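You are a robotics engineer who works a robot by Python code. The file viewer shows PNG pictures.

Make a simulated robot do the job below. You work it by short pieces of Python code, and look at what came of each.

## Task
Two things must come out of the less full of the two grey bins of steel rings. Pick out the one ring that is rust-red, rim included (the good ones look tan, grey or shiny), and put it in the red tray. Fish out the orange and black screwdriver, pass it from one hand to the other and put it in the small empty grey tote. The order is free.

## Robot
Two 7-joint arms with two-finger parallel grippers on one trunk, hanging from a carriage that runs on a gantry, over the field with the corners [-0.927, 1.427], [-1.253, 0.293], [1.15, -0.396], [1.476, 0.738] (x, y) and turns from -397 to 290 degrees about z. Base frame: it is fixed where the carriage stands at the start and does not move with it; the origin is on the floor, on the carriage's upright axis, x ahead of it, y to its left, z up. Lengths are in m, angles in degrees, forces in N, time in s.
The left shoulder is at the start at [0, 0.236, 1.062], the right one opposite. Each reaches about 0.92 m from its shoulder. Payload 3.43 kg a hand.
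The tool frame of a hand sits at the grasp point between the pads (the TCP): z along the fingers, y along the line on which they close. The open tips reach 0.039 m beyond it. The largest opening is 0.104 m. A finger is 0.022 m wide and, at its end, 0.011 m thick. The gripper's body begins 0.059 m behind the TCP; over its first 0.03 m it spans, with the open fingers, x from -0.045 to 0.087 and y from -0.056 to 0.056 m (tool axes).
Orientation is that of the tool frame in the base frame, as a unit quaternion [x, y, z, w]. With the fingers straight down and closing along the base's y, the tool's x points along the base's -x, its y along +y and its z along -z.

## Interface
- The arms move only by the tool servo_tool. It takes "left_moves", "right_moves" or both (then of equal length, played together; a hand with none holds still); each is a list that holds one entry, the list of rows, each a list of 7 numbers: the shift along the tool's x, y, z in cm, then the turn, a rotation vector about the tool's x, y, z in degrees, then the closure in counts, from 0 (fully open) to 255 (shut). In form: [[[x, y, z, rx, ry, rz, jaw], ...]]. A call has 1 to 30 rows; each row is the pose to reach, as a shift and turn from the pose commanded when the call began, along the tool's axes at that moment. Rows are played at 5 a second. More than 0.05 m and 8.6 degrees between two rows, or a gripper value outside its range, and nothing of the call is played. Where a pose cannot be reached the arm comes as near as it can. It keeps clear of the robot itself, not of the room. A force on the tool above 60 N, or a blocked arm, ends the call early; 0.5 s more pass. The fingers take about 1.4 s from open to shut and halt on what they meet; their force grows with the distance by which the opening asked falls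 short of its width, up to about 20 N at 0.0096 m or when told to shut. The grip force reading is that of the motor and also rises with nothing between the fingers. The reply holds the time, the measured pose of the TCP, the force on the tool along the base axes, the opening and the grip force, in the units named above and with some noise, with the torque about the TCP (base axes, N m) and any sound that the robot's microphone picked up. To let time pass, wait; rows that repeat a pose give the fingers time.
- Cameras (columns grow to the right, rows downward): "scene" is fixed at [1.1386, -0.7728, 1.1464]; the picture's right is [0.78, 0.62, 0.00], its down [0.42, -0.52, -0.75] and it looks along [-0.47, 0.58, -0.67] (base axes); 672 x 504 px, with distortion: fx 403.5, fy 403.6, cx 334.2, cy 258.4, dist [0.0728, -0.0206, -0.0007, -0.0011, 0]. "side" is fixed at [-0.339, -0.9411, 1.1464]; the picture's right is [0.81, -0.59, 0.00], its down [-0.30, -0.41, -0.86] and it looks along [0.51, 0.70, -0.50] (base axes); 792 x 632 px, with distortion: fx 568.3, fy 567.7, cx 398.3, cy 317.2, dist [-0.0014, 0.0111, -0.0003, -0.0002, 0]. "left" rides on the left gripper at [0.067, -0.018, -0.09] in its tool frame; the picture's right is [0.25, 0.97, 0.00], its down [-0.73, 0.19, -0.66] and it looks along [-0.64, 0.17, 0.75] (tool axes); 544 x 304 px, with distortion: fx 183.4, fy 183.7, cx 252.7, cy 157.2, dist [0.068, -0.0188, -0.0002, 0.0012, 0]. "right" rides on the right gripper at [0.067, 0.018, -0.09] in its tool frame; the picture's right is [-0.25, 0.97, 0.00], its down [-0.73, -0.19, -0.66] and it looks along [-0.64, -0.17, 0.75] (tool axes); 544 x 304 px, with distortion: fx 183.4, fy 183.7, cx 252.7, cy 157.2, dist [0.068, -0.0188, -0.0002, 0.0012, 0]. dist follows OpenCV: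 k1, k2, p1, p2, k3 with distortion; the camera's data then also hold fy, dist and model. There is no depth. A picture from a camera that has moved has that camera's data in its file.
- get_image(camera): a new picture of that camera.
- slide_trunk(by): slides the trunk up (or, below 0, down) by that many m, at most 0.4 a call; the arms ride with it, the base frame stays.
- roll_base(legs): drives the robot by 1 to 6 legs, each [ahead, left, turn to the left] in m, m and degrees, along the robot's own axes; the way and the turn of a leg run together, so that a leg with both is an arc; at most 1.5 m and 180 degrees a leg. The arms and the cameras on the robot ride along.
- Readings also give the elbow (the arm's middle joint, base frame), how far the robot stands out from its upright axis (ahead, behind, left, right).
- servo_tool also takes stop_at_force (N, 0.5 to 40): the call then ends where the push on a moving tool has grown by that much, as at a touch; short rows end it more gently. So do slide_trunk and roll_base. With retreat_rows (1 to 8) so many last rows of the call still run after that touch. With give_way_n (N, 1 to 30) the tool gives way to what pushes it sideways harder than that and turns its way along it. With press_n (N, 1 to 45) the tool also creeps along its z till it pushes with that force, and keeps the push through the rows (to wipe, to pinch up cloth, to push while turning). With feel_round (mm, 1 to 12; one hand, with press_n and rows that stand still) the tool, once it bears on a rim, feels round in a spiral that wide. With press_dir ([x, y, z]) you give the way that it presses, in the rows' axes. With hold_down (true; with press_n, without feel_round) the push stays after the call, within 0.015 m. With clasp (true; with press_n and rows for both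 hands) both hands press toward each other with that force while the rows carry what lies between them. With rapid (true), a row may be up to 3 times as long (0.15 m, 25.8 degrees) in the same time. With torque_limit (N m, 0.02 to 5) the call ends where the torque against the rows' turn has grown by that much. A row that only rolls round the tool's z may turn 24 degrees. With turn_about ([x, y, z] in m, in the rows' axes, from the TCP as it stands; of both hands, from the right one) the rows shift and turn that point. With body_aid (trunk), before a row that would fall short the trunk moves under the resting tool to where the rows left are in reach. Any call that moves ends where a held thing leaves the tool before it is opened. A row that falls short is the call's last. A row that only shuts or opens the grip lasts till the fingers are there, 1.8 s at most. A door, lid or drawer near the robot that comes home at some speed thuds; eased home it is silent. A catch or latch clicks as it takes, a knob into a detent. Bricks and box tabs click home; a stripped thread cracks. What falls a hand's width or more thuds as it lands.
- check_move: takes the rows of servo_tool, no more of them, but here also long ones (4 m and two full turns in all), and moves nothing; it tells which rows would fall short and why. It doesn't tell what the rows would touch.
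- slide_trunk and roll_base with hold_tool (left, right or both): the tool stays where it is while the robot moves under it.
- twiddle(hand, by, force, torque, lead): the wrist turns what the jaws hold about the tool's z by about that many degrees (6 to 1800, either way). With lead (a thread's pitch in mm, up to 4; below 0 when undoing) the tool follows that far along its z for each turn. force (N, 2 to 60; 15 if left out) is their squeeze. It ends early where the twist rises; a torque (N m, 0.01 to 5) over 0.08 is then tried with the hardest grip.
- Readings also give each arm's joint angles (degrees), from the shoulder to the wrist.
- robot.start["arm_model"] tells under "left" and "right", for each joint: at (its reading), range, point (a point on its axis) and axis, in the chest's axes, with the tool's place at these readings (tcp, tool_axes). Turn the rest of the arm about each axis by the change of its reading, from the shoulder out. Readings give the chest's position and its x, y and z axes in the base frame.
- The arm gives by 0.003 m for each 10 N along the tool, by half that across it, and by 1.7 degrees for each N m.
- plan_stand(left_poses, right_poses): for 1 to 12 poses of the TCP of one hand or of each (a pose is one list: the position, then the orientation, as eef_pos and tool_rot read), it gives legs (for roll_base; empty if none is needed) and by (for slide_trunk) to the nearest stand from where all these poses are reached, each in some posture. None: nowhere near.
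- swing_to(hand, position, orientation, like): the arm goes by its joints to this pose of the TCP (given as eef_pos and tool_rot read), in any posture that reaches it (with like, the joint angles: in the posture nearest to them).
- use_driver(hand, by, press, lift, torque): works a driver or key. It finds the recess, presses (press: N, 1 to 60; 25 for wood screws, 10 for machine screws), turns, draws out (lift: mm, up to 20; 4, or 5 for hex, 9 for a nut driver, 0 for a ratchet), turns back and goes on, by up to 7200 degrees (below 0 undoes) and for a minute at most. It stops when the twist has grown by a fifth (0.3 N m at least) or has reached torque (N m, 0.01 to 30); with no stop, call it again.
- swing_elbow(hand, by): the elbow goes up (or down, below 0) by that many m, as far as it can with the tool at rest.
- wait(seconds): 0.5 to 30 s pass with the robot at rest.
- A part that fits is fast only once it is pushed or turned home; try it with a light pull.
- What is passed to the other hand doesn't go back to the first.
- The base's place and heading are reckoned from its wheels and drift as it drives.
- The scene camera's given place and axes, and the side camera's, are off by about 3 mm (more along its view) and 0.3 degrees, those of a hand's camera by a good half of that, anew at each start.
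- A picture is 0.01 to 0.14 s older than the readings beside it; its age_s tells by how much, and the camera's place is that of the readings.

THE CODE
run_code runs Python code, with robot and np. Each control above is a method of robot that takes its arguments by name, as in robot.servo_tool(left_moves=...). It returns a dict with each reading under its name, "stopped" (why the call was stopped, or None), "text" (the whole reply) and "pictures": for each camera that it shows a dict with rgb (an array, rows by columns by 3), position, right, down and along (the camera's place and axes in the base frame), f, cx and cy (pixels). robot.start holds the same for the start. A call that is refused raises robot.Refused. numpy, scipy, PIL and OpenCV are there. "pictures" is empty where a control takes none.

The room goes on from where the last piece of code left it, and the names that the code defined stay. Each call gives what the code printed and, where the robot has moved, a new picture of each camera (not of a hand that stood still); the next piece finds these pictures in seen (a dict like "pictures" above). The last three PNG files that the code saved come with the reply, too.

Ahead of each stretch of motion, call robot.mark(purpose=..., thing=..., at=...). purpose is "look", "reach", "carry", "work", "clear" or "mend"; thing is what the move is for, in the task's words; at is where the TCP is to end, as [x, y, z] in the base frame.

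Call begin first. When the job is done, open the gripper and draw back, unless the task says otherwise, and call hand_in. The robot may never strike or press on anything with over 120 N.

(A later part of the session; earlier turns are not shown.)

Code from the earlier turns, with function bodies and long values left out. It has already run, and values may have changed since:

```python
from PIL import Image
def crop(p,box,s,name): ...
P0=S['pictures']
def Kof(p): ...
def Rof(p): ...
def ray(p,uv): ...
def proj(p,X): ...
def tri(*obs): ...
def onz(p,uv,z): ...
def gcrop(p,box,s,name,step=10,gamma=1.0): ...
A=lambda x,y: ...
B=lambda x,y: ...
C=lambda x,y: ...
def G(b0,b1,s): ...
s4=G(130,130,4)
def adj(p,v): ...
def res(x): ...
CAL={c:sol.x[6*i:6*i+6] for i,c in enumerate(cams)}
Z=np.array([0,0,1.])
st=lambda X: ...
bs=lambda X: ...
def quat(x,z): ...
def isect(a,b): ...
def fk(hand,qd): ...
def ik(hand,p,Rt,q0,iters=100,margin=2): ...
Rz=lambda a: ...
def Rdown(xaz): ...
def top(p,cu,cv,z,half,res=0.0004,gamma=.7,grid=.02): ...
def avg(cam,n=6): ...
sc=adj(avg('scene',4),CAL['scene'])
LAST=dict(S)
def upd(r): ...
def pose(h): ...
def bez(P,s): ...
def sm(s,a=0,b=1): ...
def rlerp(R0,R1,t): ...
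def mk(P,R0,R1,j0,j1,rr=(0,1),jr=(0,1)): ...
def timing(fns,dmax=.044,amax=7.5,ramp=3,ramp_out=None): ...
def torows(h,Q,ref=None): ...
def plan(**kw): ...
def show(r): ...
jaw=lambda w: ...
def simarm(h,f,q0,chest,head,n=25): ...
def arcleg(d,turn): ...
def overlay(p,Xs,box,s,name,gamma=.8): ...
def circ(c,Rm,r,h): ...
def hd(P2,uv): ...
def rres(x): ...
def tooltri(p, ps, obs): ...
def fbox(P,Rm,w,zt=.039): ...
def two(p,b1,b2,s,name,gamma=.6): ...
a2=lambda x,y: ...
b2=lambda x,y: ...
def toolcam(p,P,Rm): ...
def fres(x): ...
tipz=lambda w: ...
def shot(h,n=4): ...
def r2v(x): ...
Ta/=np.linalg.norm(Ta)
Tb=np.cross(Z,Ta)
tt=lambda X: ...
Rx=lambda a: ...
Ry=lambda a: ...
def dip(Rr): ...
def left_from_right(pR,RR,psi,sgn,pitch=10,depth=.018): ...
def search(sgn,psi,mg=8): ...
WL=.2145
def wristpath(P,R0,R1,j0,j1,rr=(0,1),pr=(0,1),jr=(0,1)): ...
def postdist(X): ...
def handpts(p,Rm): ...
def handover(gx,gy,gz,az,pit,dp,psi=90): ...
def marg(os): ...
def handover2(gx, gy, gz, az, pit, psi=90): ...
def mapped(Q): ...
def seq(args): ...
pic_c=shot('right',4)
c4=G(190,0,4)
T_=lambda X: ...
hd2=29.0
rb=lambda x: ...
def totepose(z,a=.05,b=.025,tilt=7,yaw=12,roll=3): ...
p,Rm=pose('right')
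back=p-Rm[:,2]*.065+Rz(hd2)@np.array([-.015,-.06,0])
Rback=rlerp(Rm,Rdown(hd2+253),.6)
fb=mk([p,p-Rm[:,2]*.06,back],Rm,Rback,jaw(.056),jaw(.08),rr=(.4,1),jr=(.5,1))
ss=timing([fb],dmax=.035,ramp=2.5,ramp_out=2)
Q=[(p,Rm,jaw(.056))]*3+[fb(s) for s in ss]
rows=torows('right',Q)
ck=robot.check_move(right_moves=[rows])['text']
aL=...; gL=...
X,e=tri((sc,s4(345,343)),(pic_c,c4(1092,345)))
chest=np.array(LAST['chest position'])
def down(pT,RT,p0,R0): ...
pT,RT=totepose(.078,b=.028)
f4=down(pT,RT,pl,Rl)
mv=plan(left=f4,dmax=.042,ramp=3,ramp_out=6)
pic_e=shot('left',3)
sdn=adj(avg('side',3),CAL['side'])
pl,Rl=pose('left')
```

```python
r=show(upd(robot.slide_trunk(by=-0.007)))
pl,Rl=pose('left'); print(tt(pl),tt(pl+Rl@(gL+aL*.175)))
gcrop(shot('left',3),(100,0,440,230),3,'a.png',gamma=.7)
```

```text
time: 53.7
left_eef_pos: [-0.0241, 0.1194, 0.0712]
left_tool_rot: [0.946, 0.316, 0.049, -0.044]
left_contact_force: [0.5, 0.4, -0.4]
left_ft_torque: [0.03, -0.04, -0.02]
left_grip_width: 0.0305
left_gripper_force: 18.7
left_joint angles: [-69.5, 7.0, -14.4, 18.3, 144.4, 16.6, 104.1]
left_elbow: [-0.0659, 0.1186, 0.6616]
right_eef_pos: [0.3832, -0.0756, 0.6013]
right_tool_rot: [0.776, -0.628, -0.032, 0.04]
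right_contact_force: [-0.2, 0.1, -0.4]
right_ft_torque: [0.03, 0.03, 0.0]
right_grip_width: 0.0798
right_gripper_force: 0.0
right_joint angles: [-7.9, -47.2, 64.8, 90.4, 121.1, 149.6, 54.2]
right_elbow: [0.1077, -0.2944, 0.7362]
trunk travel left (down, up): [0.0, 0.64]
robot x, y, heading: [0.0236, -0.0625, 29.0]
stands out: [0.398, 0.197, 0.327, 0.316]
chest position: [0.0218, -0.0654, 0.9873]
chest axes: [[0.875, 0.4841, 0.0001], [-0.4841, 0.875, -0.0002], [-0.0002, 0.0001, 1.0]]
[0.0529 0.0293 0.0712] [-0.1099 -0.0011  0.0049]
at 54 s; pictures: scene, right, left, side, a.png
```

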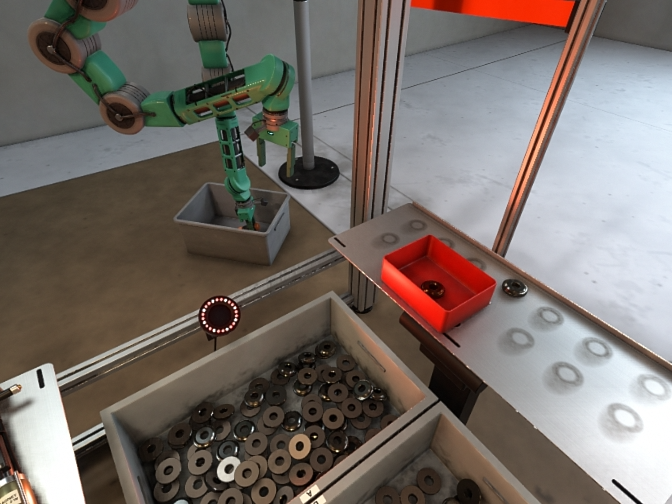

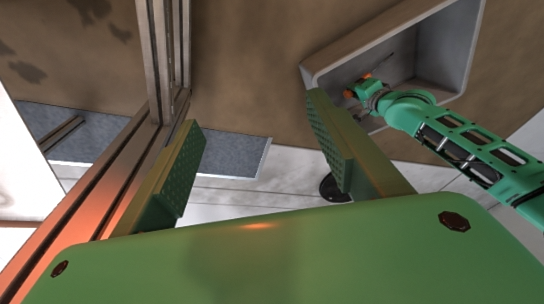

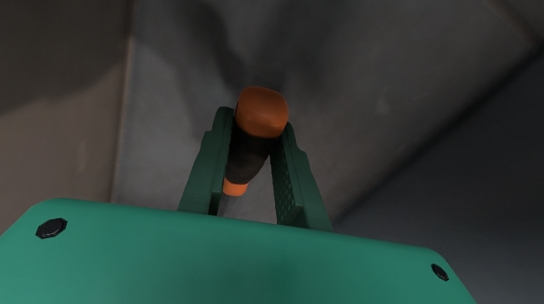

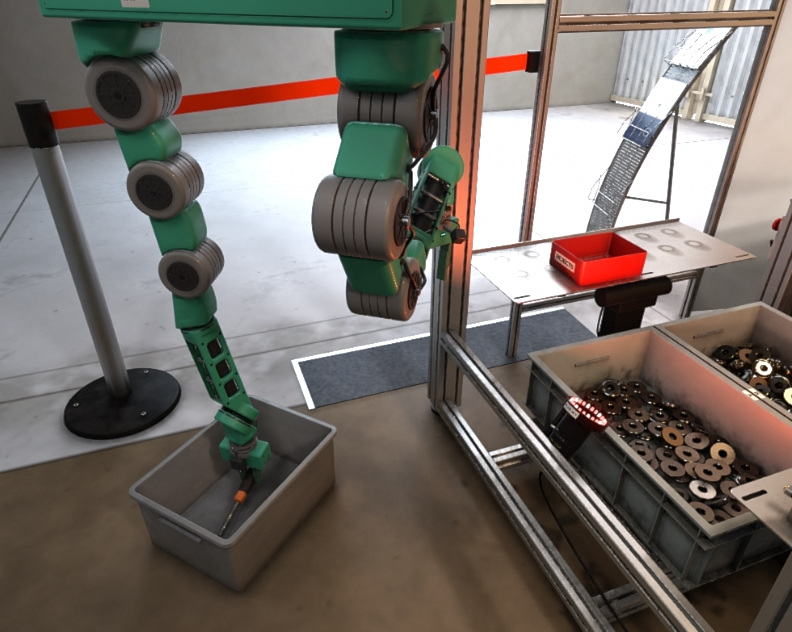

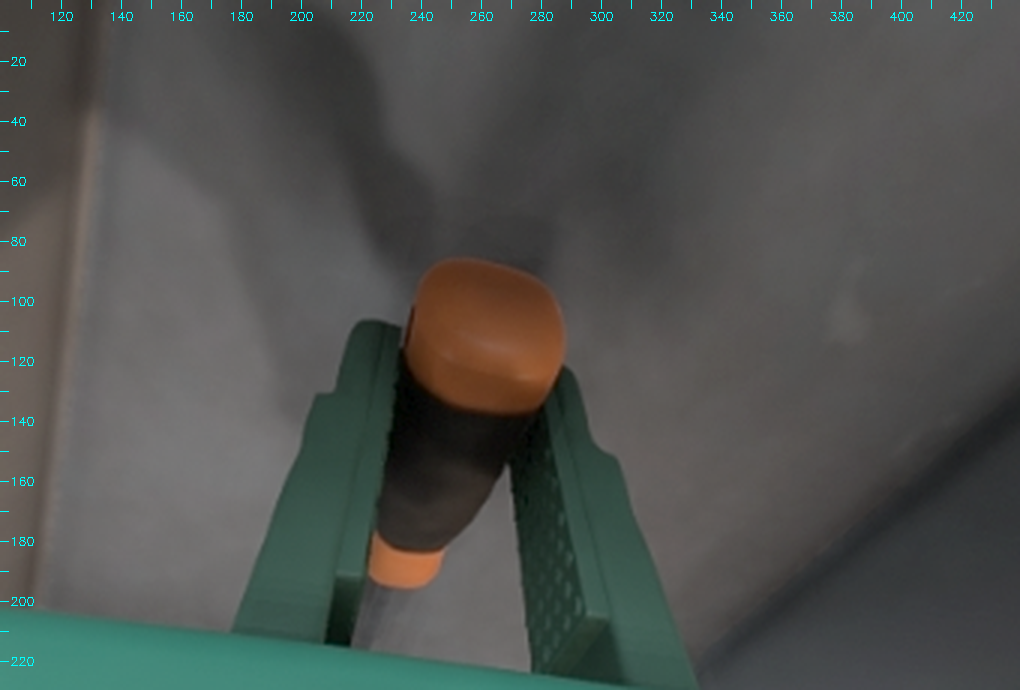

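```python
up=pl+Z*.30-Tb*.05+Ta*.02
fu=mk([pl,pl+Z*.17-Tb*.005,up],Rl,Rl,jaw(.056),0,jr=(.2,1))
ss=timing([fu],dmax=.042,ramp=4,ramp_out=3)
Q=[(pl,Rl,j) for j in(192,180,168,145,jaw(.056))]+[fu(s) for s in ss]
rows=torows('left',Q); ck=robot.check_move(left_moves=[rows])['text']; print(ck,len(rows))
if 'every row' in ck:
    robot.mark(purpose="clear",thing="screwdriver, left in the small grey tote",at=[float(x) for x in up])
    r=show(upd(robot.servo_tool(left_moves=[rows])))
    gcrop(avg('side',3),(110,370,360,610),4,'a.png',gamma=.6)
    scn=avg('scene',3)
    Image.fromarray(np.hstack([np.array(Image.fromarray(x['rgb']).crop((80,200,540,504)).resize((920,608),Image.LANCZOS)) for x in(P0['scene'],scn)])).save('b.png')
    gcrop(shot('left',3),(60,0,460,230),3,'c.png',gamma=.7)
```

```text
every row is in reach 16
time: 58.2
left_eef_pos: [0.0131, 0.0851, 0.3724]
left_tool_rot: [0.946, 0.316, 0.051, -0.042]
left_contact_force: [-0.6, 0.3, -0.7]
left_ft_torque: [-0.03, -0.01, 0.0]
left_grip_width: 0.1021
left_gripper_force: 0.0
left_joint angles: [-70.6, -53.4, 10.7, 110.3, 148.7, 81.7, 58.1]
left_elbow: [-0.2474, 0.281, 0.764]
right_eef_pos: [0.383, -0.0755, 0.6011]
right_tool_rot: [0.776, -0.628, -0.032, 0.04]
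right_contact_force: [0.2, 0.4, -0.6]
right_ft_torque: [-0.03, 0.01, -0.02]
right_grip_width: 0.0798
right_gripper_force: 0.0
right_joint angles: [-7.9, -41.8, 55.0, 94.7, 121.2, 149.5, 54.4]
right_elbow: [0.1077, -0.2944, 0.7362]
left joints allow a turn about the tool's z of: [230.0, -110.0]
trunk travel left (down, up): [0.0, 0.64]
robot x, y, heading: [0.0236, -0.0625, 29.0]
stands out: [0.398, 0.187, 0.513, 0.316]
chest position: [0.021, -0.0653, 1.0047]
chest axes: [[0.875, 0.4841, 0.0], [-0.4841, 0.875, 0.0], [0.0, 0.0, 1.0]]
at 58 s; pictures: scene, left, side, a.png, b.png, c.png
```

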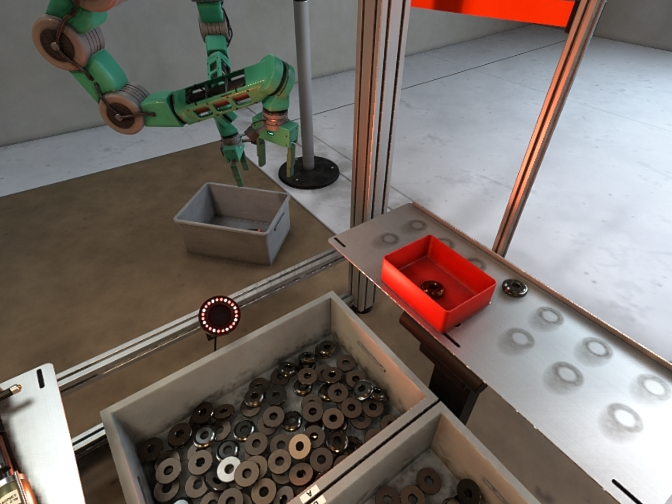

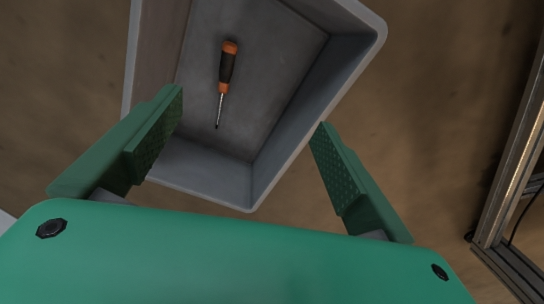

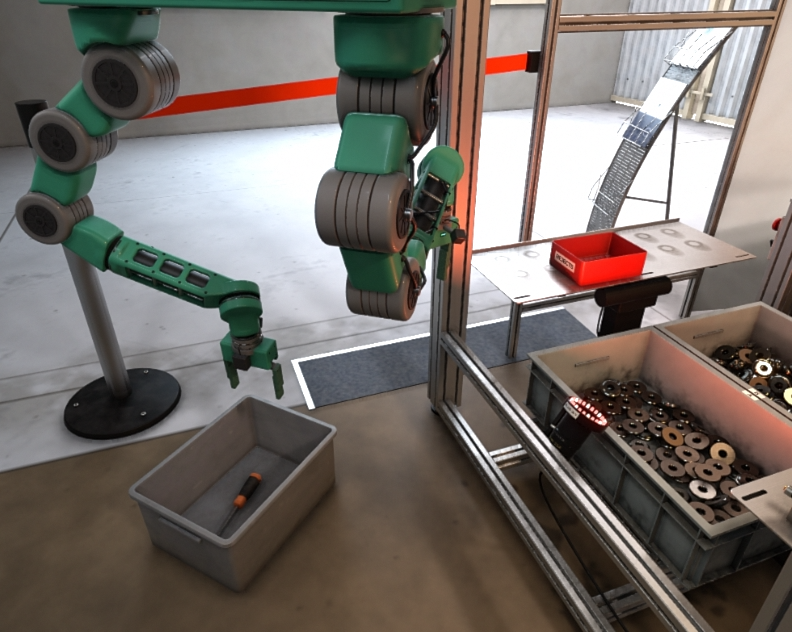

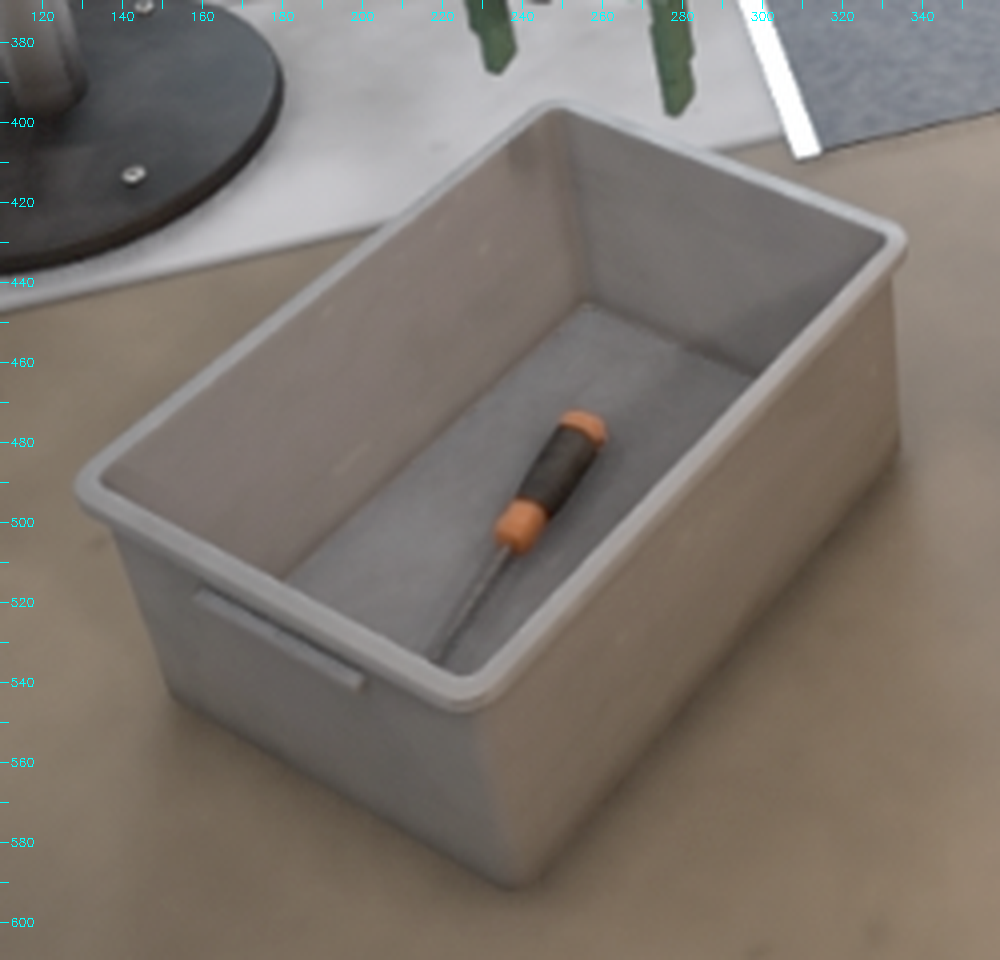

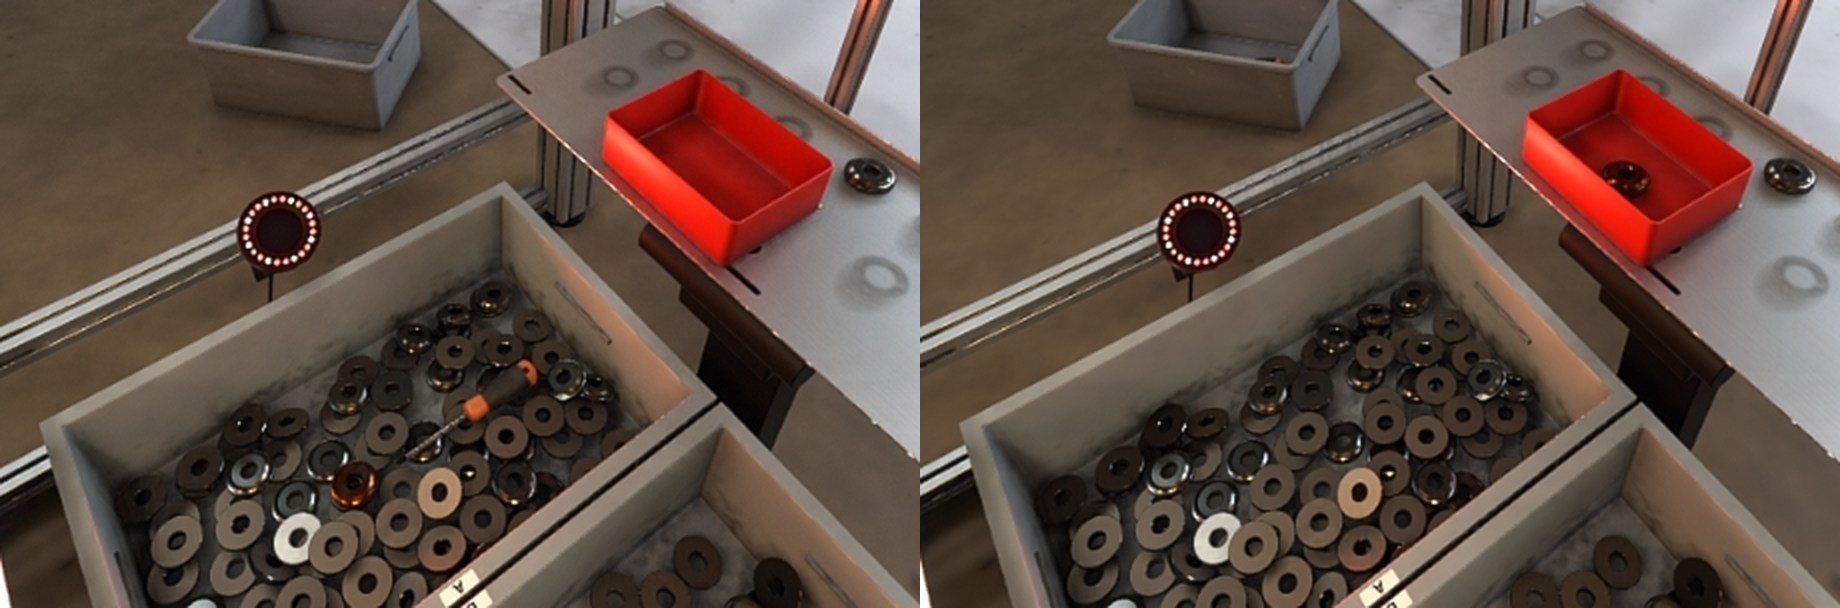

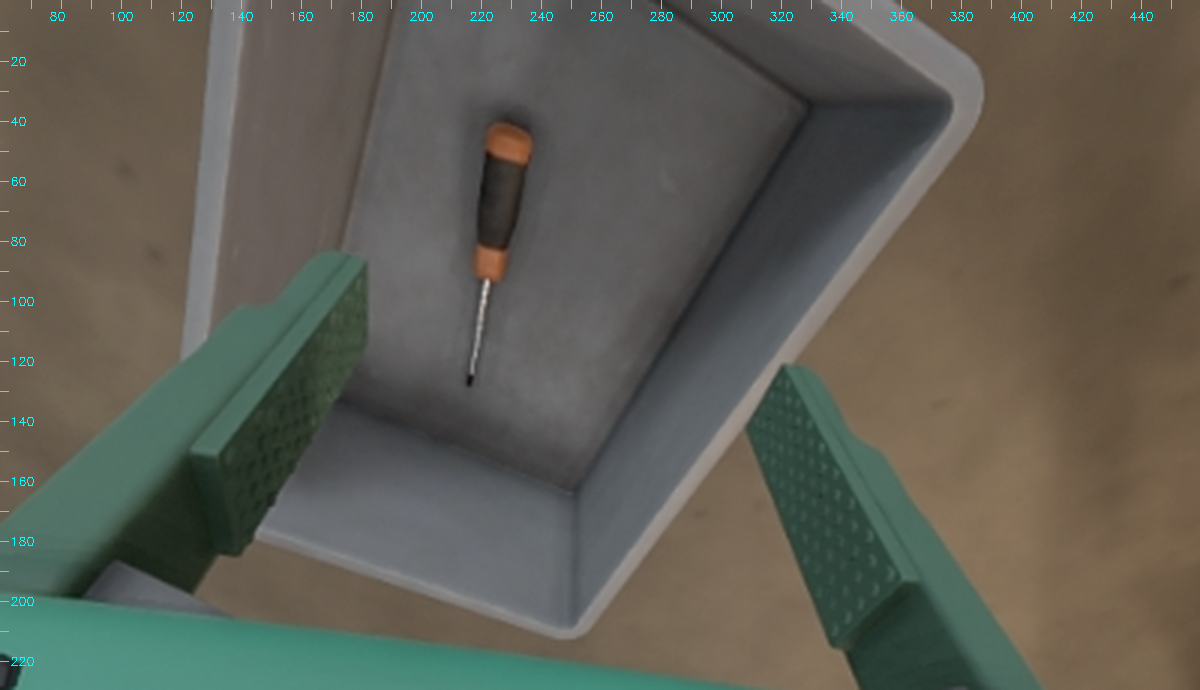

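Request:
hand_in()

```text
Handed in.
```

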